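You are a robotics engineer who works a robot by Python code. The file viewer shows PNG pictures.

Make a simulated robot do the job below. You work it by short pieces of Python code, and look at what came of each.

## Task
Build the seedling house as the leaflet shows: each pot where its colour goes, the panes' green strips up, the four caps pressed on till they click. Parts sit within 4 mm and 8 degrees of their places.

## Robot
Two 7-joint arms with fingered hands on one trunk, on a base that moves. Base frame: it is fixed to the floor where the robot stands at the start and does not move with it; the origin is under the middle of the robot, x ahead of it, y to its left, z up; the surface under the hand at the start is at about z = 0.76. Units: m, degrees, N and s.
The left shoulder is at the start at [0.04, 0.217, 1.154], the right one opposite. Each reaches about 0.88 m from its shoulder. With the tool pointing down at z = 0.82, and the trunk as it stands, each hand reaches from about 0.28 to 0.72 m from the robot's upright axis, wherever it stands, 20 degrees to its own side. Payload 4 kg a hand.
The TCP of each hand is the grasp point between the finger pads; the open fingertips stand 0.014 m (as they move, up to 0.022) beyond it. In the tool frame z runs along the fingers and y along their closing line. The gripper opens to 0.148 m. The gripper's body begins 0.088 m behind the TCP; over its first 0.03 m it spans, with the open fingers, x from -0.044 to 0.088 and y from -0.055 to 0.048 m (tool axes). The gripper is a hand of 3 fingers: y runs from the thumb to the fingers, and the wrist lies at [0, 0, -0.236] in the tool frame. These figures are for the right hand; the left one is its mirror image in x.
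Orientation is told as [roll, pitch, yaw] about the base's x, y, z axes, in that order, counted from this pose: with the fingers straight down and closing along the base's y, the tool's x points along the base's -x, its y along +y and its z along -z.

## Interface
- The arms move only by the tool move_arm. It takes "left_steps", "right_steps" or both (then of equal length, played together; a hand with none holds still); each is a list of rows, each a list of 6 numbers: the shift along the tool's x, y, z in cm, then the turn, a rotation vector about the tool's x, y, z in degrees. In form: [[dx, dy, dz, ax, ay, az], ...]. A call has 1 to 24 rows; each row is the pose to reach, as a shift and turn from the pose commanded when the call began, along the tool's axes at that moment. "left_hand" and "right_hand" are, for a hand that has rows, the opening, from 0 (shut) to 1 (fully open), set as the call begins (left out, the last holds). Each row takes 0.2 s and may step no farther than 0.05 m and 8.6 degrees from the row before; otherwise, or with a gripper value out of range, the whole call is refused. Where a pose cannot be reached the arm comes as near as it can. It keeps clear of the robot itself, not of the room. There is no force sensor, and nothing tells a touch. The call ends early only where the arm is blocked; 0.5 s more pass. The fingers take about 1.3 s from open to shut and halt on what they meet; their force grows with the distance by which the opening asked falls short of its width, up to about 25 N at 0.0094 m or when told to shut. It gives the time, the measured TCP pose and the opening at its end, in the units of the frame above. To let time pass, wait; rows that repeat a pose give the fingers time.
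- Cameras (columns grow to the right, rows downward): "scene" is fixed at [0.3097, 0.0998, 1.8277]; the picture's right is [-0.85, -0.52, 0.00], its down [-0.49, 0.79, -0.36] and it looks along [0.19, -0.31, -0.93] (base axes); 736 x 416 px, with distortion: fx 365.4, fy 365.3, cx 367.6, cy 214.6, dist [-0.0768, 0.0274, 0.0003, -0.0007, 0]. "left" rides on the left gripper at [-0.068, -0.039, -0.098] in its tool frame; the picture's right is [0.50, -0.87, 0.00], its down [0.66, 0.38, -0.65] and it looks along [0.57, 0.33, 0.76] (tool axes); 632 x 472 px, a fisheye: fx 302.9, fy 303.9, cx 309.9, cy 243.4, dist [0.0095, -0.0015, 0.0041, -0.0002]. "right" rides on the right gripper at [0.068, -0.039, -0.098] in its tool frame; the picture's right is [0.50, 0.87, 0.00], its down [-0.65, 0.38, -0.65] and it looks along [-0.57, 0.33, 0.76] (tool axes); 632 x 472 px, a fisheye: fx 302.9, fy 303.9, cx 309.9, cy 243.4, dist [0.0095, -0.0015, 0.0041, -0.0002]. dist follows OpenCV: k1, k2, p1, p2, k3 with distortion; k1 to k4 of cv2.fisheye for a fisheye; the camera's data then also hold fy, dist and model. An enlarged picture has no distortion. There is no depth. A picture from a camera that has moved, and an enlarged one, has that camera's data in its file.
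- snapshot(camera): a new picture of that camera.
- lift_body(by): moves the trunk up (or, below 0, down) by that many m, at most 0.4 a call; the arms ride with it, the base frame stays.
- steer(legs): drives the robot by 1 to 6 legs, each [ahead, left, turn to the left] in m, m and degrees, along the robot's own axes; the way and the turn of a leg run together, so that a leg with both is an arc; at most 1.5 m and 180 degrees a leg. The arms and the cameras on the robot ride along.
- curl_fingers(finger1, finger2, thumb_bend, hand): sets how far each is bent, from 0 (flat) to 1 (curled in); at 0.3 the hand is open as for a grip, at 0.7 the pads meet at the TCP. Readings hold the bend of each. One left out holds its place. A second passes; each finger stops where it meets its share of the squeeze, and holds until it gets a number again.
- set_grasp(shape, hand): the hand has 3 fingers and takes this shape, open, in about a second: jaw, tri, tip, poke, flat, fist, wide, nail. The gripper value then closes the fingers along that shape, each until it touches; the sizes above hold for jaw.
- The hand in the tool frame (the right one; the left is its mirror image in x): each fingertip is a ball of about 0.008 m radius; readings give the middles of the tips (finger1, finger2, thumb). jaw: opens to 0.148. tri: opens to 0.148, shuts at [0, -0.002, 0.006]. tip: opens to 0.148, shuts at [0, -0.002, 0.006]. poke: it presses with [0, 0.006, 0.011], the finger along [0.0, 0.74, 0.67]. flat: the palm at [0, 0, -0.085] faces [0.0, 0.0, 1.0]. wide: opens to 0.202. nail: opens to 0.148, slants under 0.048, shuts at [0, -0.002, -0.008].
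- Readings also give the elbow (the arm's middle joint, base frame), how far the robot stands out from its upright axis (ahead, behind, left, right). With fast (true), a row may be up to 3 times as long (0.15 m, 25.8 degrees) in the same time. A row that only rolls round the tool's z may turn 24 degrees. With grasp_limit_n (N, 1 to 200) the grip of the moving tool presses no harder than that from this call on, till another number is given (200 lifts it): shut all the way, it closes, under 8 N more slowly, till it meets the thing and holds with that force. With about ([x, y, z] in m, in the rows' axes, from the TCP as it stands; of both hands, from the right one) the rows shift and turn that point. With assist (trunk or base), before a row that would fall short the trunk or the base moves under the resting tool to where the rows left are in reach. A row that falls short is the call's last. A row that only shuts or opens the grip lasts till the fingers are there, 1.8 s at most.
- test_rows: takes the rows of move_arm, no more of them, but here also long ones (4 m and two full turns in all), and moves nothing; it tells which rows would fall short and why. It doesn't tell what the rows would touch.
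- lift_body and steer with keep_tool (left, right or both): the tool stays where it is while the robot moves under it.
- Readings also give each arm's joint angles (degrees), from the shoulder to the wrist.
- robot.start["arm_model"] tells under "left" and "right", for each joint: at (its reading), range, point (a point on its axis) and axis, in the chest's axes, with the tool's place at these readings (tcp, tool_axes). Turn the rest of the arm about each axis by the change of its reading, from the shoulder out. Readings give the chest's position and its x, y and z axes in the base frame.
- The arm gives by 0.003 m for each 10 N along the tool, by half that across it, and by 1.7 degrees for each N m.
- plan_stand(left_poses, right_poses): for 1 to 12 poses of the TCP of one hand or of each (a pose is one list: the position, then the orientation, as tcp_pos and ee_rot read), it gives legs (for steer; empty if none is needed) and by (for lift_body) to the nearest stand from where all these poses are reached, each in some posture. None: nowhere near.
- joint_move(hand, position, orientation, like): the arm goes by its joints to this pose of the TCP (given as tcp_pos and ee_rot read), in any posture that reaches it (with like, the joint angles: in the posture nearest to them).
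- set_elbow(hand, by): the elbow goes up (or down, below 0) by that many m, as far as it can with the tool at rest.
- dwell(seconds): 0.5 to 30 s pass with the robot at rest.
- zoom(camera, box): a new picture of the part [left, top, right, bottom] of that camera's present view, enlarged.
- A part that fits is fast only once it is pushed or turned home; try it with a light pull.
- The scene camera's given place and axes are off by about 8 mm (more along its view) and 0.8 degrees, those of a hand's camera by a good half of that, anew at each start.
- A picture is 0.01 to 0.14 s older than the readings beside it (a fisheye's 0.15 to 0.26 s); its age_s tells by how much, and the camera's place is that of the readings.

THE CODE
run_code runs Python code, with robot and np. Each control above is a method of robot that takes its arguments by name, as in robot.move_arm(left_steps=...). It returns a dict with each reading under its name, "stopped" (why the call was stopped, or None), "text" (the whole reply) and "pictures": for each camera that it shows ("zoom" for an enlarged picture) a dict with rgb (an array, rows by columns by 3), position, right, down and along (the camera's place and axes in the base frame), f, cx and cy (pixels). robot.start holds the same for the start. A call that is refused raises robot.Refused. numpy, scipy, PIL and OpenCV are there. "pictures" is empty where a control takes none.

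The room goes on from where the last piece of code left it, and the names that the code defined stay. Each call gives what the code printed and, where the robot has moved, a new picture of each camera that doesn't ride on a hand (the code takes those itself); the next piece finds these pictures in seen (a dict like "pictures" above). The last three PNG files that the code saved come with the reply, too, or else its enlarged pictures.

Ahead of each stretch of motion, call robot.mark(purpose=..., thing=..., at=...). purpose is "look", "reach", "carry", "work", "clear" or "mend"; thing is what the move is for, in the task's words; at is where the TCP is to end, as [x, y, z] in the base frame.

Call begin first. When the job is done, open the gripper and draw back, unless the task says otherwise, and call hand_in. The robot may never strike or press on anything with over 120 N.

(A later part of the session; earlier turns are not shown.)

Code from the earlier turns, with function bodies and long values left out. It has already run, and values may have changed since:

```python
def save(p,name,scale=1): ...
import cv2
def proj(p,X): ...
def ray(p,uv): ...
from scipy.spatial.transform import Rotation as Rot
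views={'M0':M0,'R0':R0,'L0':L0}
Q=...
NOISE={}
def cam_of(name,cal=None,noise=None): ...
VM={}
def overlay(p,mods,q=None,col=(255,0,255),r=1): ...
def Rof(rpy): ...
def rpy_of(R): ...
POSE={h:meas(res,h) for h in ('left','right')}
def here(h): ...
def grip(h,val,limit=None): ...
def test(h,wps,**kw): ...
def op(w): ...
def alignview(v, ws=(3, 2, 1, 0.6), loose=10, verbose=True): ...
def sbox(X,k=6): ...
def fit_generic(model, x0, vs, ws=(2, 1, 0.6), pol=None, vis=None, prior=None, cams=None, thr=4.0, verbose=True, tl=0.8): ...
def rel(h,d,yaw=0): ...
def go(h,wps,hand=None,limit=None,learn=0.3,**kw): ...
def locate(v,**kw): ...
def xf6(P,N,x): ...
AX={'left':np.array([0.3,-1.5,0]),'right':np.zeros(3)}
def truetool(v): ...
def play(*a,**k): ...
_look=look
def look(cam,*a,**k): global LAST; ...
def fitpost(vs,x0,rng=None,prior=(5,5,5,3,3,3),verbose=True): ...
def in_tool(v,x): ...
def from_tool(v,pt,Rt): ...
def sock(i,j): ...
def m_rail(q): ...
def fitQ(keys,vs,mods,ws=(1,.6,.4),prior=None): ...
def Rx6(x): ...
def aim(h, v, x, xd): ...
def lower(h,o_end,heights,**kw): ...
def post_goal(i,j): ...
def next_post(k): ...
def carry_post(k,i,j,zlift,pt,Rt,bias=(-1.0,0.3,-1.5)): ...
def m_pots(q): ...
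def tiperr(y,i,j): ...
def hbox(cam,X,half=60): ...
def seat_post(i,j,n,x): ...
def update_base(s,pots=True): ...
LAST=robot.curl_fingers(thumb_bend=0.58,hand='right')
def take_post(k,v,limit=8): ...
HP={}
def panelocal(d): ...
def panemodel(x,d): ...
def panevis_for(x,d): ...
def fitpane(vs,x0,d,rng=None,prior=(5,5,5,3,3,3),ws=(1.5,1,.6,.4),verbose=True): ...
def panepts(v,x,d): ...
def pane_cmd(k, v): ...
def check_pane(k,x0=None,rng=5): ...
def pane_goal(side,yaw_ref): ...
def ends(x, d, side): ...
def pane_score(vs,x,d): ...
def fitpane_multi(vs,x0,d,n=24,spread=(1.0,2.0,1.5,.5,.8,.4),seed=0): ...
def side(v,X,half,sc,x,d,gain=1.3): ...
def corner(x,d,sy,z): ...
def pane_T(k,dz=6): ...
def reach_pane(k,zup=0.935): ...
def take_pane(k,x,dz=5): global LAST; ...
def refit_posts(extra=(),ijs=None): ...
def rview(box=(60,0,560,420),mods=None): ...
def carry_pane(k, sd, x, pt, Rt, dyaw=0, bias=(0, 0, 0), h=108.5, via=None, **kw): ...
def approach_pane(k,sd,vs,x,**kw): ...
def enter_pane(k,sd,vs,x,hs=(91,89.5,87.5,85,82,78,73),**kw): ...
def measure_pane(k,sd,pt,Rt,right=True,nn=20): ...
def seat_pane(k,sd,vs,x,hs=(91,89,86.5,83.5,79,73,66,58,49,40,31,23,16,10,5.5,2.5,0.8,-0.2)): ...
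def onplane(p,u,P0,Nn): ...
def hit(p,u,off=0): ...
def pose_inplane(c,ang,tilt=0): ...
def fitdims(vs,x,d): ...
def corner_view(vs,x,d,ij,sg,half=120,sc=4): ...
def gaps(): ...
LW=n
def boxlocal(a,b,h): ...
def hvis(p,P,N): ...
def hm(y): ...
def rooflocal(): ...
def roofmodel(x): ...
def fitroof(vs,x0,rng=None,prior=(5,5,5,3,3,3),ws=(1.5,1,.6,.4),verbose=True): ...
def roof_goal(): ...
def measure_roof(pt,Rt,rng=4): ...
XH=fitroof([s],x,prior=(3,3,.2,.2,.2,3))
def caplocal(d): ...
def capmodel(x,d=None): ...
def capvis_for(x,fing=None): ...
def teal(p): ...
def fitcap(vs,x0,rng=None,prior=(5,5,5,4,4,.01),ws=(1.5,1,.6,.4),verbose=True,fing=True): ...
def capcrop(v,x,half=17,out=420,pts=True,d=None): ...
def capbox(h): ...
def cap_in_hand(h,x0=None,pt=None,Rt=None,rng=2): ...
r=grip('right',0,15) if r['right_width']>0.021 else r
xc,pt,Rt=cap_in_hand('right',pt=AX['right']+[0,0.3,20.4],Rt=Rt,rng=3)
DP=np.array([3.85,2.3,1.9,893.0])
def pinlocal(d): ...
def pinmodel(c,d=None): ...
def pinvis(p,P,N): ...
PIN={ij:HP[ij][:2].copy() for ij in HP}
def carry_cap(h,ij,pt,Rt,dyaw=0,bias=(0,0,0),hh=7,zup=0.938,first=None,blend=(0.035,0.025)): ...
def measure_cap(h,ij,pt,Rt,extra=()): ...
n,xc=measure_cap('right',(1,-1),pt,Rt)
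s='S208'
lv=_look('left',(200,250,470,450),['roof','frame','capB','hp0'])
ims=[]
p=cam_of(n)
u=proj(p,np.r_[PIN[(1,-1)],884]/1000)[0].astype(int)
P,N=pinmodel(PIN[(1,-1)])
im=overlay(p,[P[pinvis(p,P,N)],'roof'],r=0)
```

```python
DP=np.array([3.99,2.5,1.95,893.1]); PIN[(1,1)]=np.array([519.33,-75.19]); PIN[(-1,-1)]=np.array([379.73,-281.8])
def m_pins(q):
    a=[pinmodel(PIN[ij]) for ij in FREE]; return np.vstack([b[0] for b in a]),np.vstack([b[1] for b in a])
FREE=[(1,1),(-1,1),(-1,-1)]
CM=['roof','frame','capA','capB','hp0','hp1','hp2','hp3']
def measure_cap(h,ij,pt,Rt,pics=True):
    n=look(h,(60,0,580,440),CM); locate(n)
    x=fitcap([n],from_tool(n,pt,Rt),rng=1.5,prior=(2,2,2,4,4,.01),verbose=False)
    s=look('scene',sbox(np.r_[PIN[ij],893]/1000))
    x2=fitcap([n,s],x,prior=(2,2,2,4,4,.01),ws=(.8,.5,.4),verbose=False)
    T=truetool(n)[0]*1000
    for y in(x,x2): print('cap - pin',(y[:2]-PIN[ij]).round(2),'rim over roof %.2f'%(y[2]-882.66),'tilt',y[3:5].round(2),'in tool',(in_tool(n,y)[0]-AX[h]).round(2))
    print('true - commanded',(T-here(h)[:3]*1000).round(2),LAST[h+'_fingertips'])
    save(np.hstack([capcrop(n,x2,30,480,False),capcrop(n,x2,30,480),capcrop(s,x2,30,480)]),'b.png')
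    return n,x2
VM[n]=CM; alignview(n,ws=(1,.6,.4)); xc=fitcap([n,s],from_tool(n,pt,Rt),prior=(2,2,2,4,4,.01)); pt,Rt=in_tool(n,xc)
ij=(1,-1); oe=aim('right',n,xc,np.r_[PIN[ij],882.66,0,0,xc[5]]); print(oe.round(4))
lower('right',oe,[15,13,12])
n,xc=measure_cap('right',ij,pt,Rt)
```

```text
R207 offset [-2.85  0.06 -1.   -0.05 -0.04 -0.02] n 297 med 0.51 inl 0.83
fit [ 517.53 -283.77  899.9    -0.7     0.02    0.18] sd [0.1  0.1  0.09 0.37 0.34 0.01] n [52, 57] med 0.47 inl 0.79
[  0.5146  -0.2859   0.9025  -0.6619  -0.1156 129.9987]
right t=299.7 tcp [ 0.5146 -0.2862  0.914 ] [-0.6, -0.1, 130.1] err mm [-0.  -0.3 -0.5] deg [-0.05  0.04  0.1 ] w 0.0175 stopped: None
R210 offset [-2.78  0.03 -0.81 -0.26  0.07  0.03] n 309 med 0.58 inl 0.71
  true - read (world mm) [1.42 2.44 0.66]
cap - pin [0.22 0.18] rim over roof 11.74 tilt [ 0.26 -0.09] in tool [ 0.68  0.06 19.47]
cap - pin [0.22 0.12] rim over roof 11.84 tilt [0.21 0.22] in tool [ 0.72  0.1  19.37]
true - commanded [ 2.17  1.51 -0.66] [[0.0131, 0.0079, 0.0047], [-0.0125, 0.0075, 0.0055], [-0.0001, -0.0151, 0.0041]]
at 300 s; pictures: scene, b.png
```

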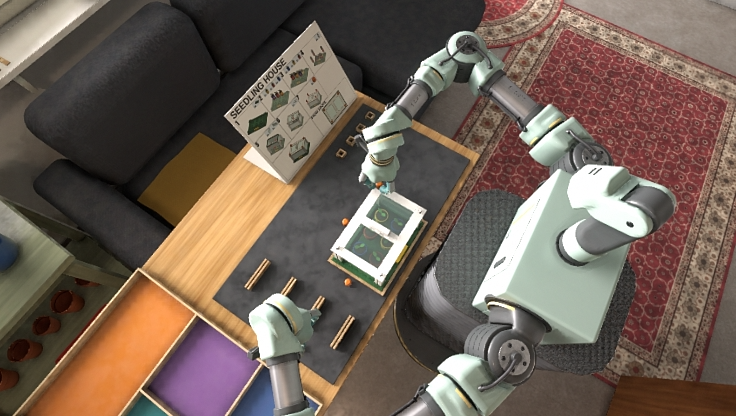

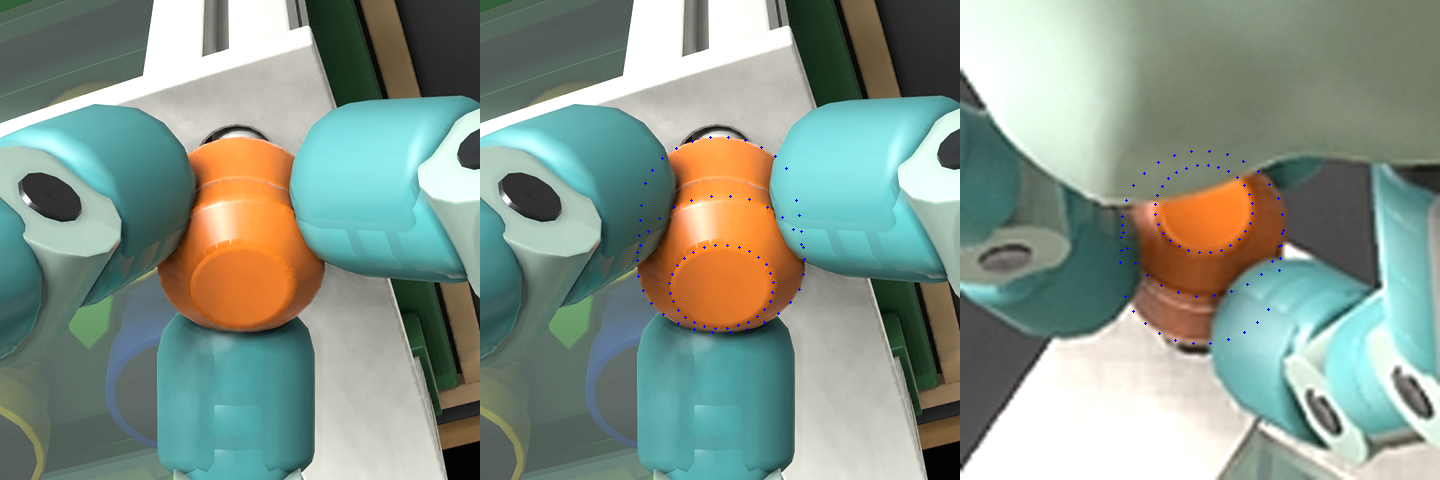

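```python
pt,Rt=in_tool(n,xc); oe=aim('right',n,xc,np.r_[PIN[ij],882.66,0,0,xc[5]]); print(oe.round(4))
robot.mark(purpose='work',thing='cap',at=[float(a) for a in oe[:3]])
lower('right',oe,[10,8,6,4,2,0])
n,xc=measure_cap('right',ij,pt,Rt)
```

```text
[  0.5143  -0.2859   0.9027  -0.6949   0.1862 129.999 ]
right t=301.9 tcp [ 0.5147 -0.2857  0.9037] [-0.6, -0.1, 130.1] err mm [0.4 0.2 1. ] deg [0.16 0.26 0.1 ] w 0.0175 stopped: None
R212 offset [-3.97  0.76 -0.05 -0.    0.03  0.02] n 304 med 0.63 inl 0.73
  true - read (world mm) [0.84 3.91 0.58]
cap - pin [-0.13 -0.07] rim over roof 0.67 tilt [-0.16 -0.45] in tool [ 0.87 -0.06 19.08]
cap - pin [-0.14 -0.13] rim over roof 0.71 tilt [-0.37 -0.21] in tool [ 0.9  -0.02 19.04]
true - commanded [ 1.85  1.37 -0.28] [[0.0131, 0.0079, 0.0047], [-0.0125, 0.0075, 0.0055], [0.0, -0.0159, 0.0057]]
at 302 s; pictures: scene, b.png
```

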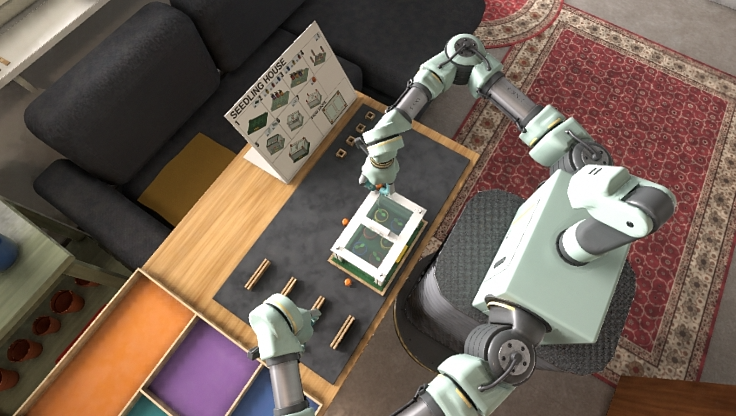

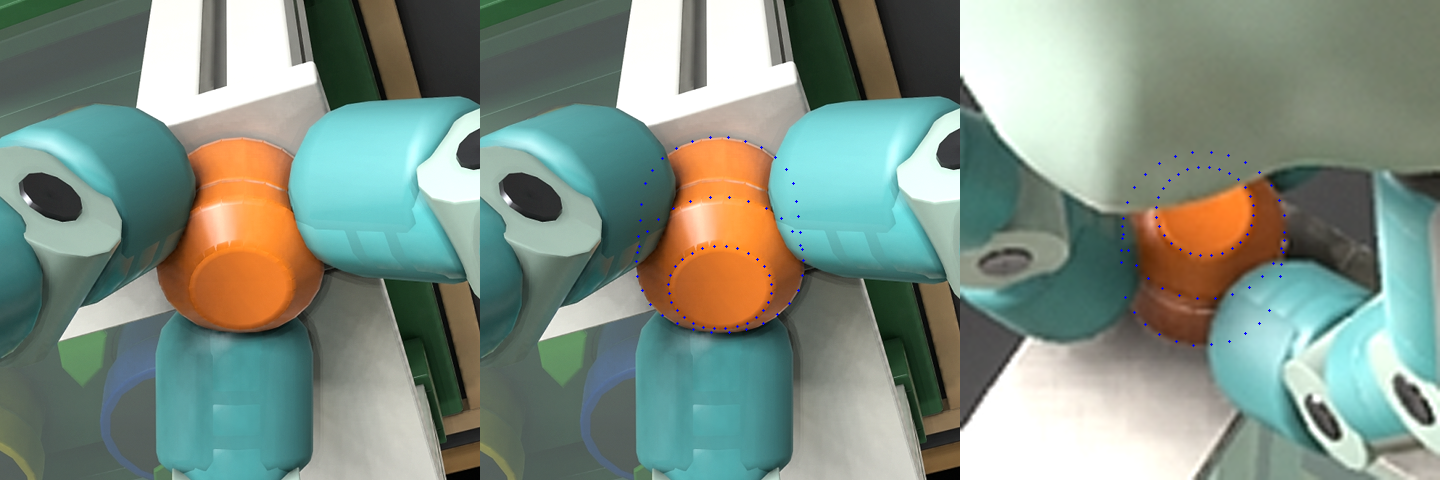

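```python
pt,Rt=in_tool(n,xc)
lower('right',oe,[-1.5,-3.5,-5])
n,xc=measure_cap('right',ij,pt,Rt)
```

```text
right t=303.4 tcp [ 0.5135 -0.2859  0.9016] [-0.8, 0.1, 129.9] err mm [-0.8  0.   3.9] deg [ 0.13 -0.03 -0.1 ] w 0.0179 stopped: None
R214 offset [-1.12 -0.02  0.61 -0.02  0.02  0.11] n 303 med 0.70 inl 0.70
  true - read (world mm) [ 0.03  1.19 -0.46]
cap - pin [-0.51  0.19] rim over roof 0.34 tilt [-0.17 -0.48] in tool [ 0.98  0.25 17.92]
cap - pin [-0.34  0.04] rim over roof 0.58 tilt [-0.58 -0.39] in tool [ 1.2   0.22 17.68]
true - commanded [1.57 1.88 3.23] [[0.013, 0.0079, 0.0055], [-0.0125, 0.0075, 0.0055], [-0.0004, -0.0151, 0.0047]]
at 304 s; pictures: scene, b.png
```

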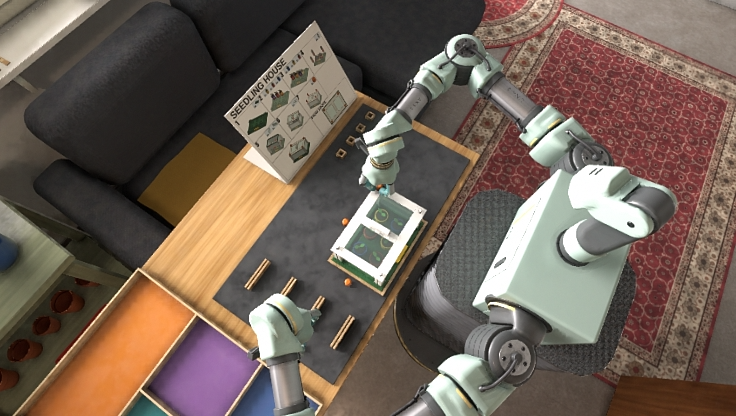

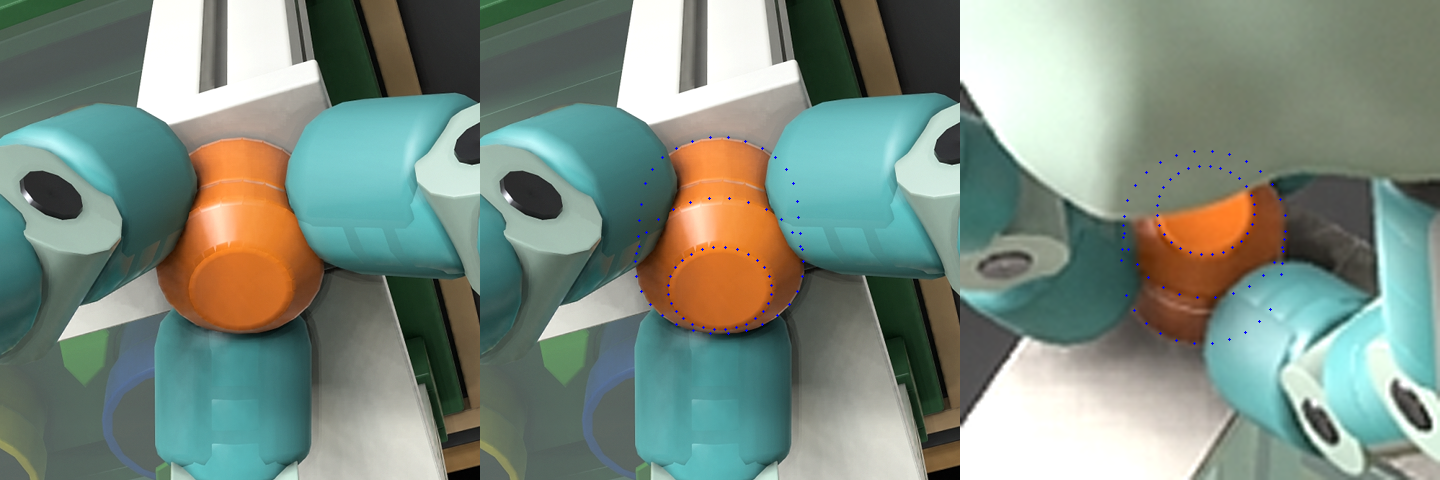

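```python
pt,Rt=in_tool(n,xc); n0=n
lower('right',oe,[-2,0.5,2.2])
def pull_check(h,ij,pt,Rt):
    n=look(h,(60,0,580,440),['frame','capA','capB']+['hp%d'%i for i,k in enumerate(HP) if k!=ij]); locate(n)
    x=fitcap([n],from_tool(n,pt,Rt),rng=2,prior=(2,2,2,4,4,.01),verbose=False)
    s=look('scene',sbox(np.r_[PIN[ij],893]/1000))
    xr=fitroof([n,s],np.r_[XH[:2],882.66+0.5,0,0,XH[5]],ws=(2.5,1.5,1,.6))
    hz=(xr[:3]+Rx6(xr)@[ij[1]*Q['rsy'],-ij[0]*Q['rsx'],0])[2]
    y=fitpost([n],HP[ij]+[0,0,1.5,0,0,0],prior=(1,1,3,1,1,2))
    print('cap rim up %.2f  roof corner up %.2f  post up %.2f'%(x[2]-882.66,hz-882.66,y[2]-HP[ij][2]),'in tool',(in_tool(n,x)[0]-AX[h]).round(2),'true - commanded',(truetool(n)[0]*1000-here(h)[:3]*1000).round(2))
    return n,x
n,xc=pull_check('right',ij,pt,Rt); print(list(HP))
ims=[]
for v in(n0,n):
    p=cam_of(v);u=proj(p,np.r_[PIN[ij],860]/1000)[0].astype(int); ims.append(p['rgb'][max(0,u[1]-420):u[1]+330,u[0]-300:u[0]+300][:740])
save(np.hstack(ims),'a.png')
```

```text
right t=304.8 tcp [ 0.513  -0.2865  0.9033] [-0.6, 0.0, 130.0] err mm [-1.3 -0.6 -1.6] deg [0.08 0.19 0.  ] w 0.0174 stopped: None
R216 offset [-2.05 -1.18 -0.35 -0.21 -0.22  0.12] n 171 med 0.32 inl 0.72
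  true - read (world mm) [ 1.76  1.55 -0.48]
fit [ 450.27 -178.87  882.12    0.86   -0.27   88.21] sd [0.06 0.06 0.07 0.05 0.05 0.04] n [65, 47] med 0.66 inl 0.76
fit [ 513.69 -284.55  876.93   -0.03   -0.43   -1.75] sd [0.16 0.07 0.29 0.05 0.07 0.2 ] n [97] med 0.20 inl 0.91
cap rim up 0.73  roof corner up -2.04  post up 0.02 in tool [ 1.    0.03 18.98] true - commanded [ 0.33  1.29 -2.52]
[(1, 1), (-1, 1), (-1, -1), (1, -1)]
at 305 s; pictures: scene, a.png
```

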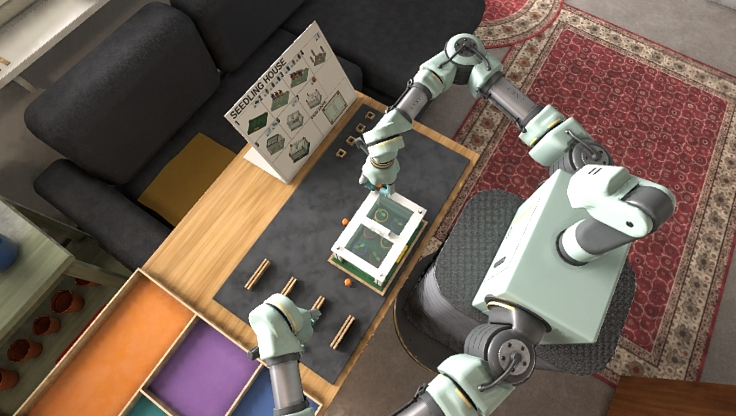

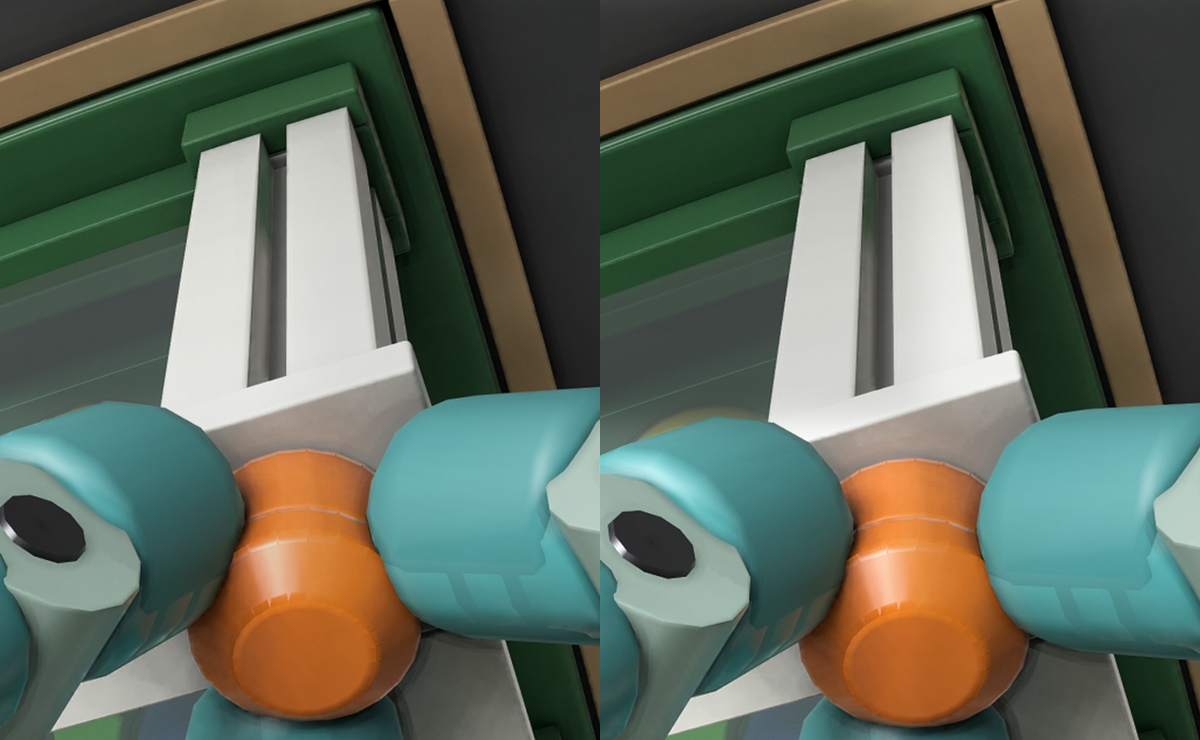

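```python
def toolpts(v,L):
    T,R=truetool(v); return T+(np.array(L)+AX[views[v]['cam']])@R.T/1000
T,R=truetool(n)
s=look('scene',sbox(T+[0,0,0.09],7))
t=np.linspace(0,2*np.pi,48,endpoint=False)
im=cam_of(s)['rgb'].copy(); im=cv2.resize(im,None,fx=2,fy=2,interpolation=cv2.INTER_CUBIC)
for r_,h_,col in((36,92,(255,0,0)),(48,92,(255,0,255)),(36,120,(0,0,255))):
    for k,q in enumerate(proj(cam_of(s),toolpts(n,np.c_[r_*np.cos(t),r_*np.sin(t),-h_+0*t]))): cv2.circle(im,(int(q[0]*2),int(q[1]*2)),5 if k==12 else 2,col,-1)
save(im,'a.png',0.8)
v=_look('right',(0,200,632,472)); p=cam_of(v); NOISE[v]=NOISE[n].copy(); im=p['rgb'].copy()
for r_,h_,col in((36,88,(255,0,0)),(48,88,(255,0,255))):
    for k,q in enumerate(proj(cam_of(v),toolpts(v,np.c_[r_*np.cos(t),r_*np.sin(t),-h_+0*t]))): cv2.circle(im,(int(q[0]),int(q[1])),12 if k==12 else 6,col,-1)
save(im,'b.png',0.4)
```

```text
at 305 s; pictures: a.png, b.png
```

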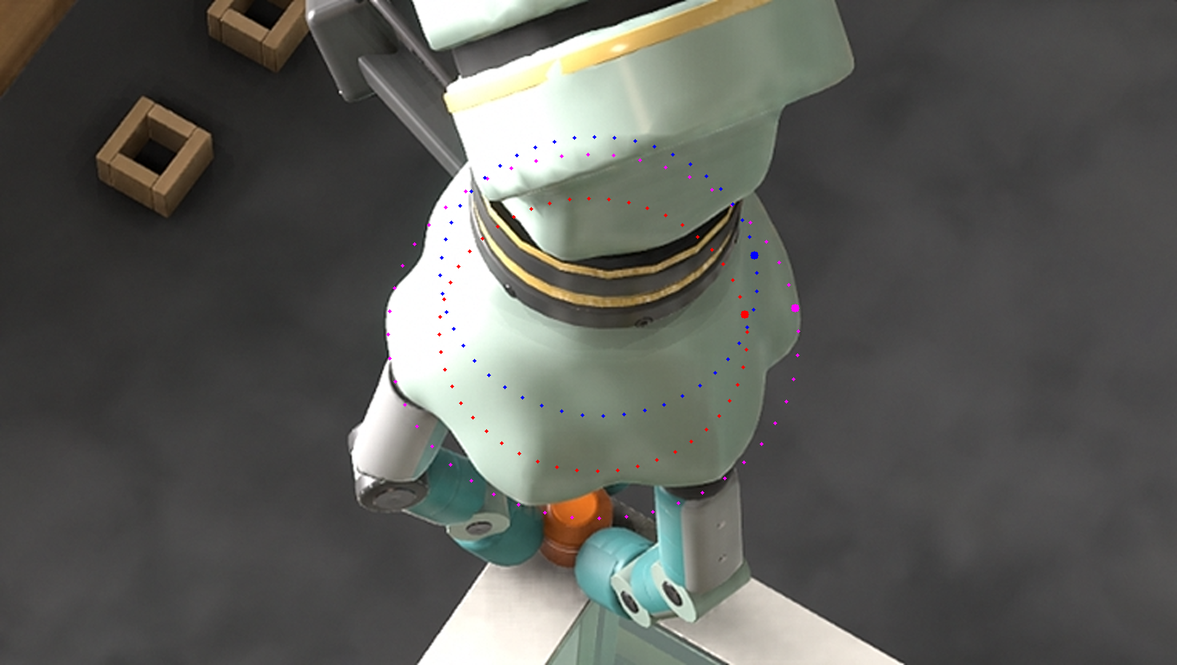

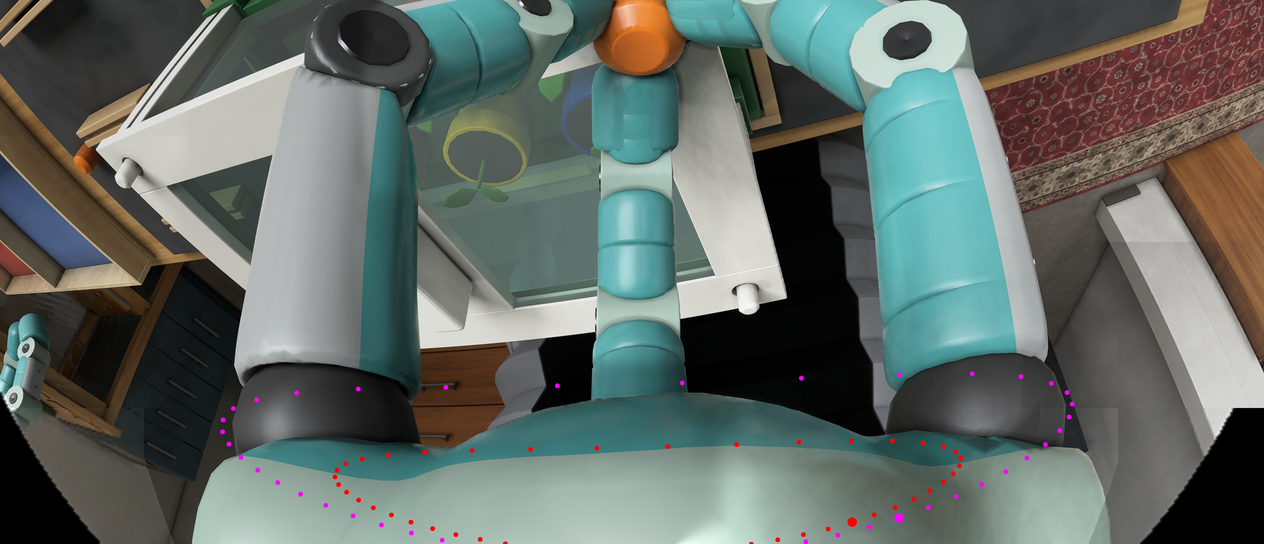

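```python
def toolray(v,u):
    p=cam_of(v);T,R=truetool(v);c=(np.array(p['position'])-T)@R*1000-AX[p['cam']];d=ray(p,[u])[0]@R;return c,d
def onfinger(v,u,az,off):
    c,d=toolray(v,u);e=np.array([np.cos(np.radians(az)),np.sin(np.radians(az)),0]);t=np.array([-e[1],e[0],0]);X=c+d*(off-c@t)/(d@t);return round(X@e,1),round(X[2],1)
# R202: full frame, shown at 0.4; finger1 lies at tool azimuth 30, the camera at -30
for nm,u in dict(knuckle=(972,426),distal=(840,346),knuckle_out=(1035,425),knuckle_low=(985,386),distal_out=(880,330),tip=(727,372)).items():
    print(nm,[onfinger('R202',np.array(u)/0.4,30,o) for o in(-12,-10,0)])
for nm,u in dict(knuckle=(302,418),distal=(464,373),knuckle_out=(234,430)).items():
    print('thumb',nm,[onfinger('R202',np.array(u)/0.4,-90,o) for o in(12,10,0)])
# far finger seen edge on: its width
for u1,u2,h in(((597,545),(676,545),0),((601,680),(672,680),-25)):
    out=[]
    for u in(u1,u2):
        c,d=toolray('R202',np.array(u)/0.4);X=c+d*(h-c[2])/d[2];out.append(X)
    print('width',np.linalg.norm(out[0]-out[1]).round(1),out[0].round(1))
print({k:round(float(Q[k]),2) for k in Q if k[0] in 'ft' and np.isscalar(Q[k])})
```

```text
knuckle [(np.float64(55.5), np.float64(-41.9)), (np.float64(56.2), np.float64(-39.9)), (np.float64(59.6), np.float64(-29.6))]
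distal [(np.float64(45.5), np.float64(-11.9)), (np.float64(45.9), np.float64(-8.8)), (np.float64(47.5), np.float64(6.8))]
knuckle_out [(np.float64(62.7), np.float64(-46.4)), (np.float64(63.7), np.float64(-44.5)), (np.float64(68.4), np.float64(-35.1))]
knuckle_low [(np.float64(60.6), np.float64(-35.9)), (np.float64(61.5), np.float64(-33.6)), (np.float64(65.9), np.float64(-22.3))]
distal_out [(np.float64(52.9), np.float64(-12.5)), (np.float64(53.5), np.float64(-9.4)), (np.float64(56.5), np.float64(6.1))]
tip [(np.float64(25.4), np.float64(-4.2)), (np.float64(25.0), np.float64(-0.8)), (np.float64(23.2), np.float64(16.1))]
thumb knuckle [(np.float64(57.2), np.float64(-41.1)), (np.float64(57.8), np.float64(-39.0)), (np.float64(60.8), np.float64(-28.0))]
thumb distal [(np.float64(39.7), np.float64(-16.3)), (np.float64(39.6), np.float64(-13.2)), (np.float64(39.4), np.float64(2.4))]
thumb knuckle_out [(np.float64(63.7), np.float64(-47.9)), (np.float64(64.6), np.float64(-46.0)), (np.float64(68.8), np.float64(-36.3))]
width 18.7 [-26.8   4.9   0. ]
width 16.5 [-43.2  15.5 -25. ]
{'ta': 49.76, 'tb': 81.59, 'fx': 449.33, 'fy': -179.19, 'fyaw': -1.02, 'fz': 770.98, 'fa': 96.45, 'fb': 133.21}
at 305 s; pictures: none, as the robot has not moved
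```

```python
def lean(yaw,away,th):
    # tool turned to yaw, its top leaning by th toward the azimuth 'away'
    ax=np.array([-np.sin(np.radians(away)),np.cos(np.radians(away)),0]); return Rot.from_rotvec(np.radians(th)*ax).as_matrix()@Rof([0,0,yaw])
def cap_T(h,c,R,off,zc): return (np.r_[c[:2],c[2]+zc]-R@(AX[h]+off))/1000
RA=lean(89,-1,7.5); oriA=rpy_of(RA); cA=np.array([566.85,-177.4,765.4]); OFFA=np.array([0,4.5,7.])
TA=cap_T('right',cA,RA,OFFA,16.4); print(TA,oriA)
hov=TA+[0.012,-0.0015,0.036]
p0=here('right')[:3]
test('right',[([p0[0],p0[1],0.935],here('right')[3:]),([0.605,-0.185,0.935],oriA),(hov,oriA),(TA,oriA),([0.605,-0.185,0.94],oriA),([0.385,-0.28,0.94],oriA),([0.385,-0.28,0.90],oriA)])
robot.mark(purpose='clear',thing='cap',at=[float(p0[0]),float(p0[1]),0.935])
o=oe.copy(); o[2]+=0.0008
r=play('right',np.array([o,o]),hand=op(0.04)); print(r['right_bend'],r['right_width']); assert max(r['right_bend'])<0.615
robot.mark(purpose='reach',thing='cap',at=[float(a) for a in TA])
go('right',[([p0[0],p0[1],0.94],here('right')[3:]),([0.607,-0.185,0.94],oriA),(hov,oriA)],hand=op(0.032),blend=[0.018,0.035],learn=0,vstart=0.008,vend=0.007)
n=look('right',(60,0,580,440),['frame','capA','capB','hp0','hp3']); NOISE[n]=np.zeros(6)
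xc=fitcap([n],np.r_[cA,0,0,0],rng=5,prior=(5,5,5,.2,.2,.01),ws=(2,1.2,.8,.4)); T,R=truetool(n)
dw=cap_T('right',xc[:3],R,OFFA,16.4)*1000-T*1000; print('to go',dw.round(2),rpy_of(R).round(2))
save(cam_of(n)['rgb'],'a.png',0.35)
s=look('scene',sbox(np.array([0.49,-0.2,0.88]),4)); save(overlay(cam_of(s),['roof'],r=1),'b.png',1.5)
```

```text
[ 0.5729 -0.1789  0.7881] [ 7.5  0.  89. ]
20 every row is in reach
right fingertips at the last pose, as now bent (base frame): [[0.375, -0.295, 0.895], [0.377, -0.268, 0.895], [0.398, -0.281, 0.892]]
right t=306.3 tcp [ 0.5139 -0.2854  0.9031] [-0.7, 0.0, 130.0] err mm [-0.4  0.5 -0.4] deg [0.15 0.12 0.  ] w 0.0348 stopped: None
[0.61, 0.61, 0.61] 0.0348
right t=309.1 tcp [ 0.5841 -0.1787  0.824 ] [7.6, 0.0, 89.0] err mm [-0.8  1.7 -0.1] deg [0.  0.1 0. ] w 0.0325 stopped: None
fit [ 565.58 -178.2   764.28   -0.02   -0.09    0.  ] sd [0.15 0.14 0.29 0.16 0.2  0.01] n [67] med 0.20 inl 0.87
to go [-13.61  -0.93 -36.85] [ 7.56 -0.06 88.96]
at 310 s; pictures: scene, a.png, b.png
```

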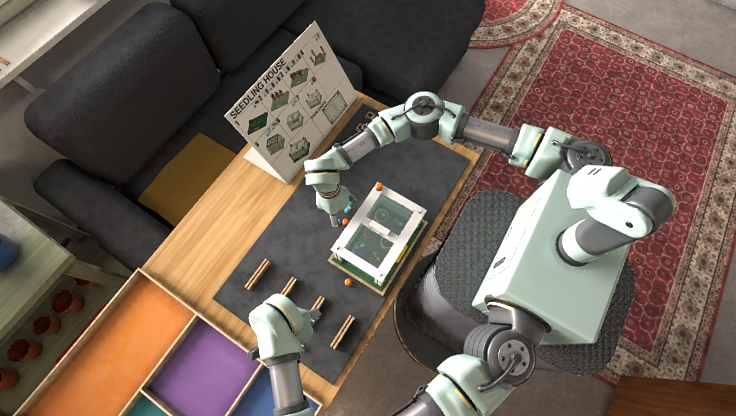

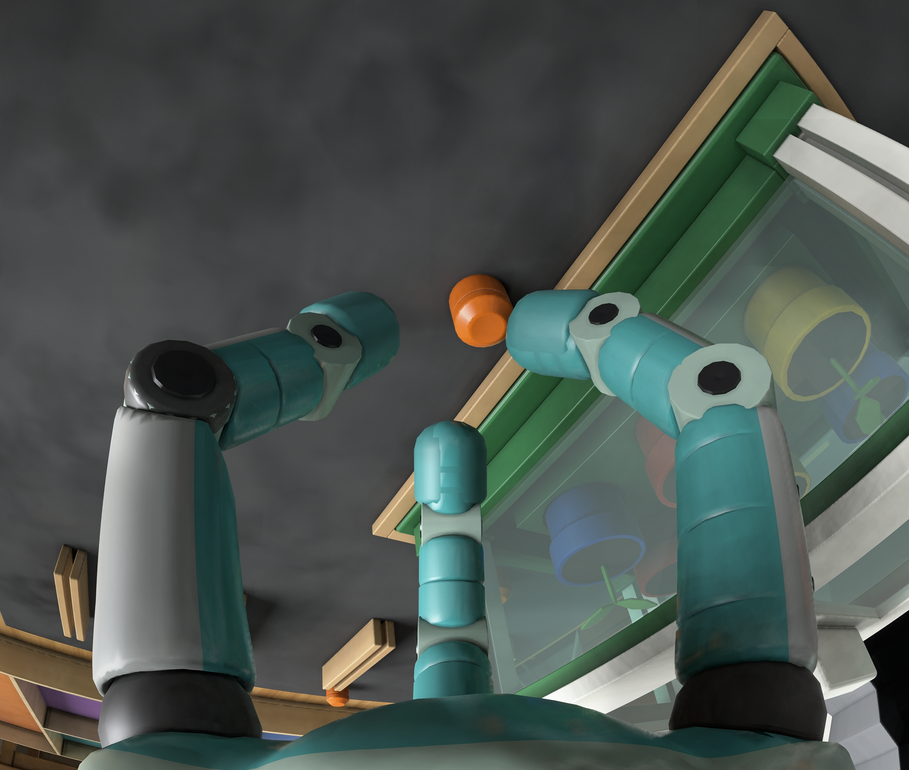

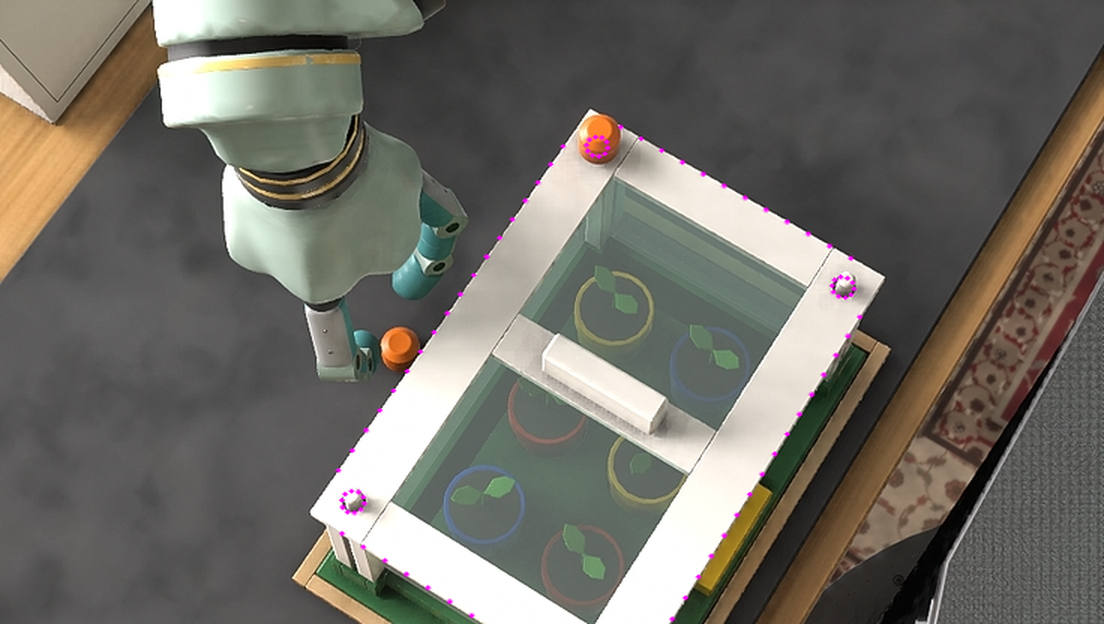

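```python
play('right',np.array([rel('right',dw*f) for f in(0.15,0.38,0.6,0.78,0.92,1.0)]))
Rt=RA.T; pt=RA.T@(cA-TA*1000); print('planned',(pt-AX['right']).round(2))
xc,pt,Rt=cap_in_hand('right',pt=pt,Rt=Rt,rng=3); T,R=truetool('tmp')
dw=cap_T('right',xc[:3],R,OFFA,16.4)*1000-T*1000; print('to go',dw.round(2),LAST['right_fingertips'])
s=look('scene',sbox(np.array([0.55,-0.177,0.86]),7)); l=_look('left',(370,280,490,400))
save(np.hstack([cam_of(s)['rgb'],cv2.resize(cam_of(l)['rgb'],(416,416))]),'b.png',1.2)
```

```text
right t=311.1 tcp [ 0.5711 -0.1805  0.7867] [7.6, 0.0, 89.0] err mm [-0.2  0.8 -0.5] deg [0.  0.1 0. ] w 0.0325 stopped: None
planned [ 0.    2.36 23.26]
fit [ 565.07 -179.18  763.61   -0.32   -0.1     0.02] sd [0.12 0.13 0.2  0.23 0.24 0.01] n [71] med 0.13 inl 0.96
cap in tool [-0.42  2.58 22.41] tilt in world [-0.32 -0.1 ]
to go [-0.12  0.44  0.87] [[0.0206, 0.0121, 0.0056], [-0.0214, 0.0118, 0.006], [-0.0001, -0.0238, 0.0055]]
at 312 s; pictures: scene, c.png, b.png
```

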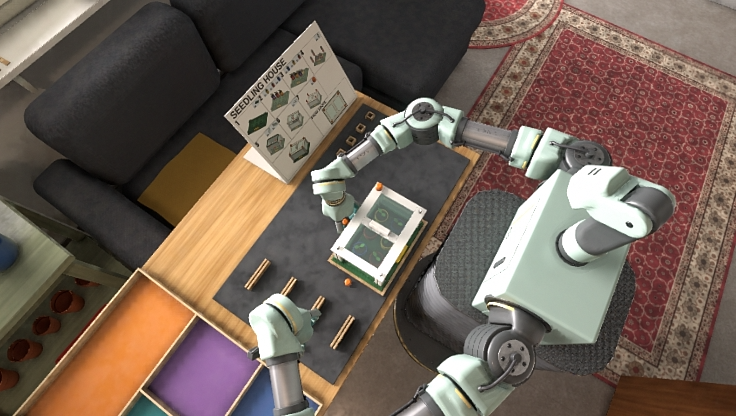

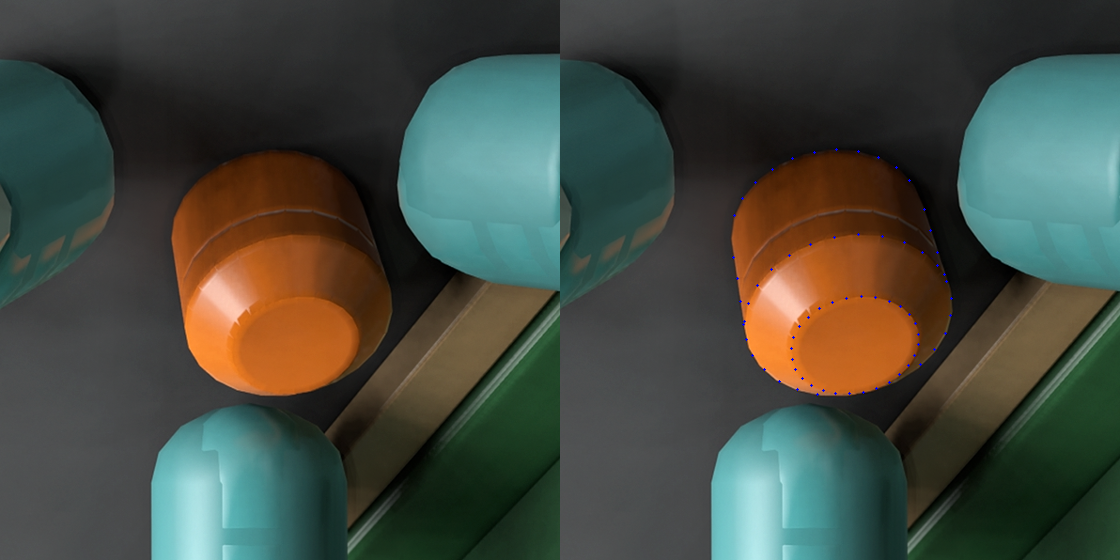

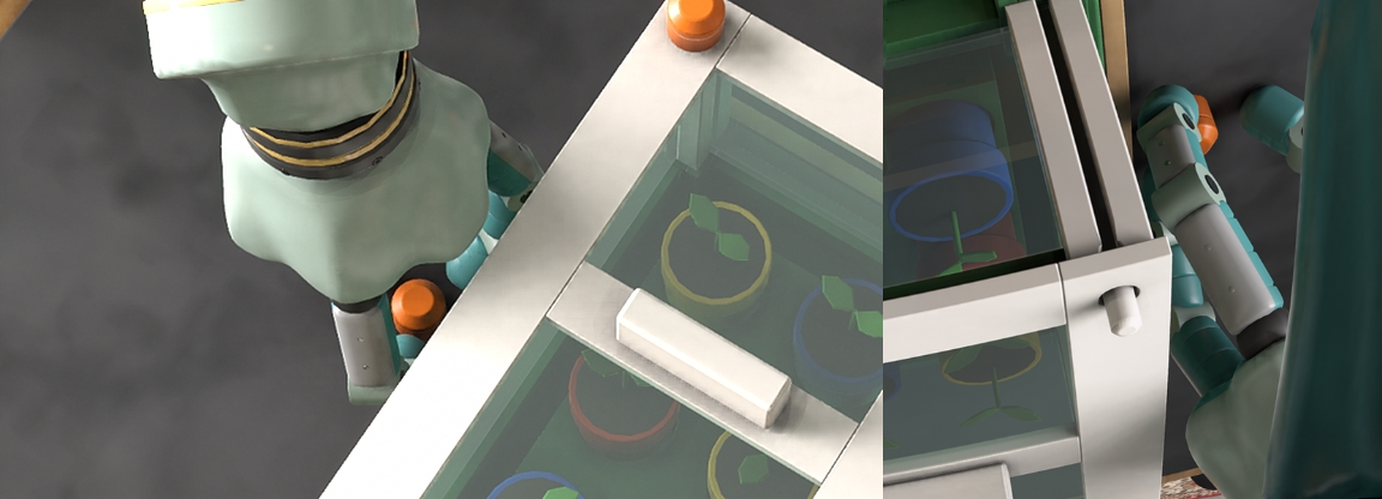

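```python
r=play('right',np.array([rel('right',[0,0.4,0.4])]),hand=0,limit=15)
if r['right_width']>0.021: r=grip('right',0,15)
print(r['right_fingertips'],r['right_bend'],r['right_width'])
xc,pt,Rt=cap_in_hand('right',pt=pt,Rt=Rt,rng=3)
```

```text
right t=313.2 tcp [ 0.5716 -0.1809  0.7871] [7.6, 0.0, 89.0] err mm [ 0.3  0.  -0.5] deg [0.  0.1 0. ] w 0.0153 stopped: None
[[0.0132, 0.0069, 0.0051], [-0.015, 0.008, 0.0051], [-0.0005, -0.0104, 0.0047]] [0.66, 0.65, 0.67] 0.0153
fit [ 565.44 -178.81  765.32   -3.69   -0.55   -0.01] sd [0.18 0.18 0.26 0.36 0.38 0.01] n [46] med 0.14 inl 0.93
cap in tool [ 0.38  1.92 22.37] tilt in world [-3.69 -0.55]
at 314 s; pictures: scene, c.png
```

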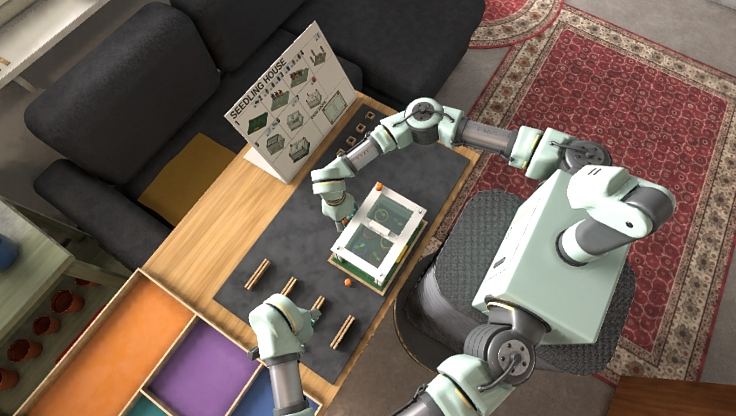

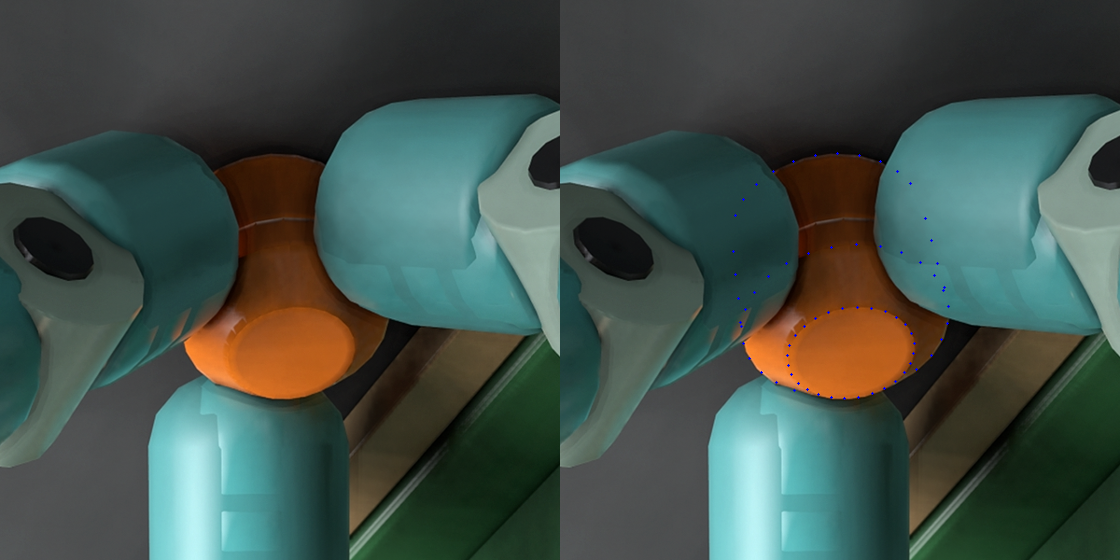

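```python
robot.mark(purpose='carry',thing='cap',at=[0.385,-0.282,0.905])
r=play('right',np.array([rel('right',d_) for d_ in([0.5,0,2],[2,0,5],[4,0,8])])); print(r['right_fingertips'],r['right_width'])
xc,pt,Rt=cap_in_hand('right',pt=pt,Rt=Rt,rng=3)
s=look('scene',sbox(np.array([0.45,-0.178,0.88]),3.8)); XH=fitroof([s],np.r_[XH[:2],882.66,0,0,XH[5]],prior=(3,3,.05,.05,.05,3))
for ij in FREE:
    s=look('scene',sbox(np.r_[PIN[ij],888]/1000)); y=fit_generic(pinmodel,PIN[ij],[cam_of(s)],ws=(1.5,1,.6,.4),vis=pinvis,thr=1.5,prior=(2,2)); print(ij,(y-PIN[ij]).round(2))
s=look('scene',sbox(np.r_[PIN[(1,-1)],888]/1000)); y=fitcap([s],np.r_[PIN[(1,-1)],883.2,0,0,0],rng=2,prior=(3,3,.1,.3,.3,.01))
```

```text
right t=314.8 tcp [ 0.5755 -0.1815  0.796 ] [7.5, 0.0, 89.0] err mm [ 0.2 -0.6  0.4] deg [-0. -0. -0.] w 0.0152 stopped: None
[[0.0132, 0.0069, 0.0051], [-0.015, 0.008, 0.0051], [-0.0005, -0.0104, 0.0047]] 0.0152
fit [ 569.18 -180.42  774.42   -4.21   -0.59    0.  ] sd [0.25 0.24 0.33 0.4  0.44 0.01] n [46] med 0.19 inl 0.91
cap in tool [ 0.34  2.05 22.69] tilt in world [-4.21 -0.59]
fit [ 449.57 -178.13  882.67    0.      0.05   88.94] sd [0.06 0.09 0.05 0.05 0.12 0.04] n [131] med 0.37 inl 0.87
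fit [519.25 -75.24] sd [0.09 0.09] n [64] med 1.44 inl 0.53
(1, 1) [-0.08 -0.05]
fit [383.66 -72.76] sd [0.07 0.08] n [64] med 0.76 inl 0.59
(-1, 1) [-0.11 -0.06]
fit [ 379.77 -282.06] sd [0.08 0.11] n [64] med 0.90 inl 0.62
(-1, -1) [ 0.04 -0.26]
fit [ 514.57 -283.62  884.89   -0.96   -0.01   -0.  ] sd [0.09 0.14 0.1  0.67 0.28 0.01] n [75] med 0.69 inl 0.73
at 315 s; pictures: scene, c.png
```

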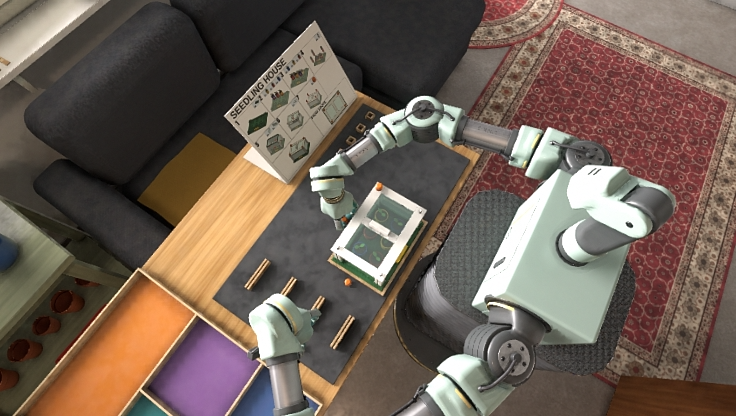

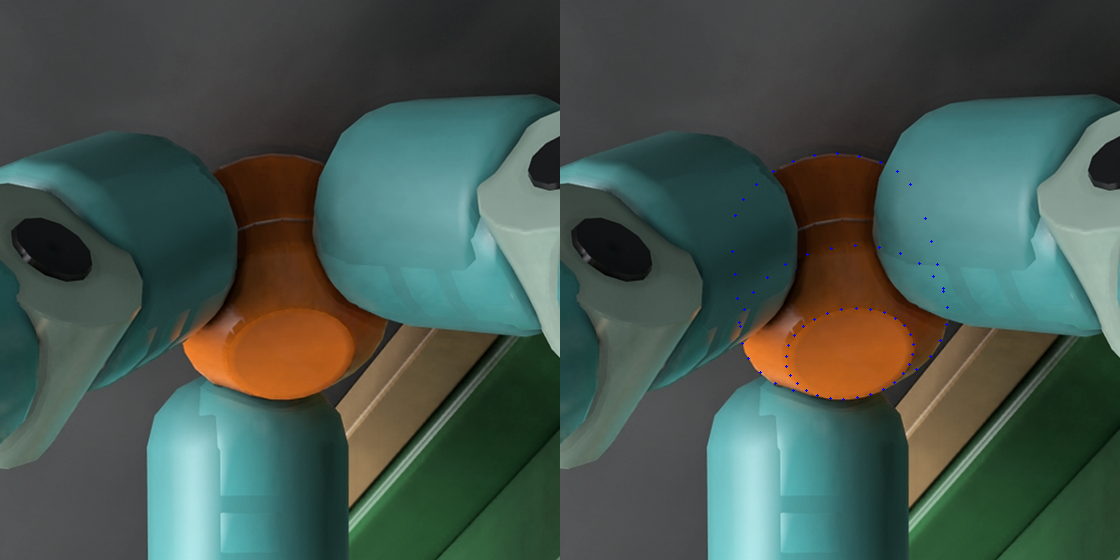

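```python
Q['rx'],Q['ry'],Q['ryaw']=XH[0],XH[1],XH[5]; PIN[(-1,-1)]=np.array([379.76,-281.95]); PIN[(-1,1)]=np.array([383.7,-72.74]); PIN[(1,1)]=np.array([519.28,-75.22]); PIN[(1,-1)]=np.array([514.95,-284.3])
CM=['roof','frame','capB','hp0','hp1','hp2']
o=here('right'); ij=(-1,-1)
carry_cap('right',ij,pt,Rt,bias=np.array([-1.2,-1.0,0.3]),zup=0.945,first=[([0.597,o[1],0.86],o[3:]),([0.597,o[1],0.945],o[3:])],blend=(0.03,0.035,0.025))
n,xc=measure_cap('right',ij,pt,Rt); save(overlay(cam_of(n),['roof'],r=2),'a.png',0.35)
```

```text
[ 0.3845 -0.2858  0.9222] [ 8.18 -4.26 89.  ]
right t=318.1 tcp [ 0.3847 -0.2863  0.9227] [7.9, -4.2, 88.8] err mm [ 0.2 -0.5  0.5] deg [-0.07 -0.28 -0.22] w 0.0151 stopped: None
R232 offset [-3.78  1.39 -1.66  0.13  0.06  0.02] n 290 med 0.52 inl 0.77
  true - read (world mm) [3.6  1.66 1.81]
cap - pin [ 1.55 -0.19] rim over roof 17.49 tilt [-1.59 -1.12] in tool [ 0.39  2.19 23.38]
cap - pin [ 2.22 -0.92] rim over roof 18.42 tilt [-1.7  -1.36] in tool [ 1.04  1.65 22.31]
true - commanded [2.95 0.86 0.53] [[0.0139, 0.0084, 0.0059], [-0.0147, 0.009, 0.005], [-0.0005, -0.0104, 0.0047]]
at 319 s; pictures: scene, b.png, a.png
```

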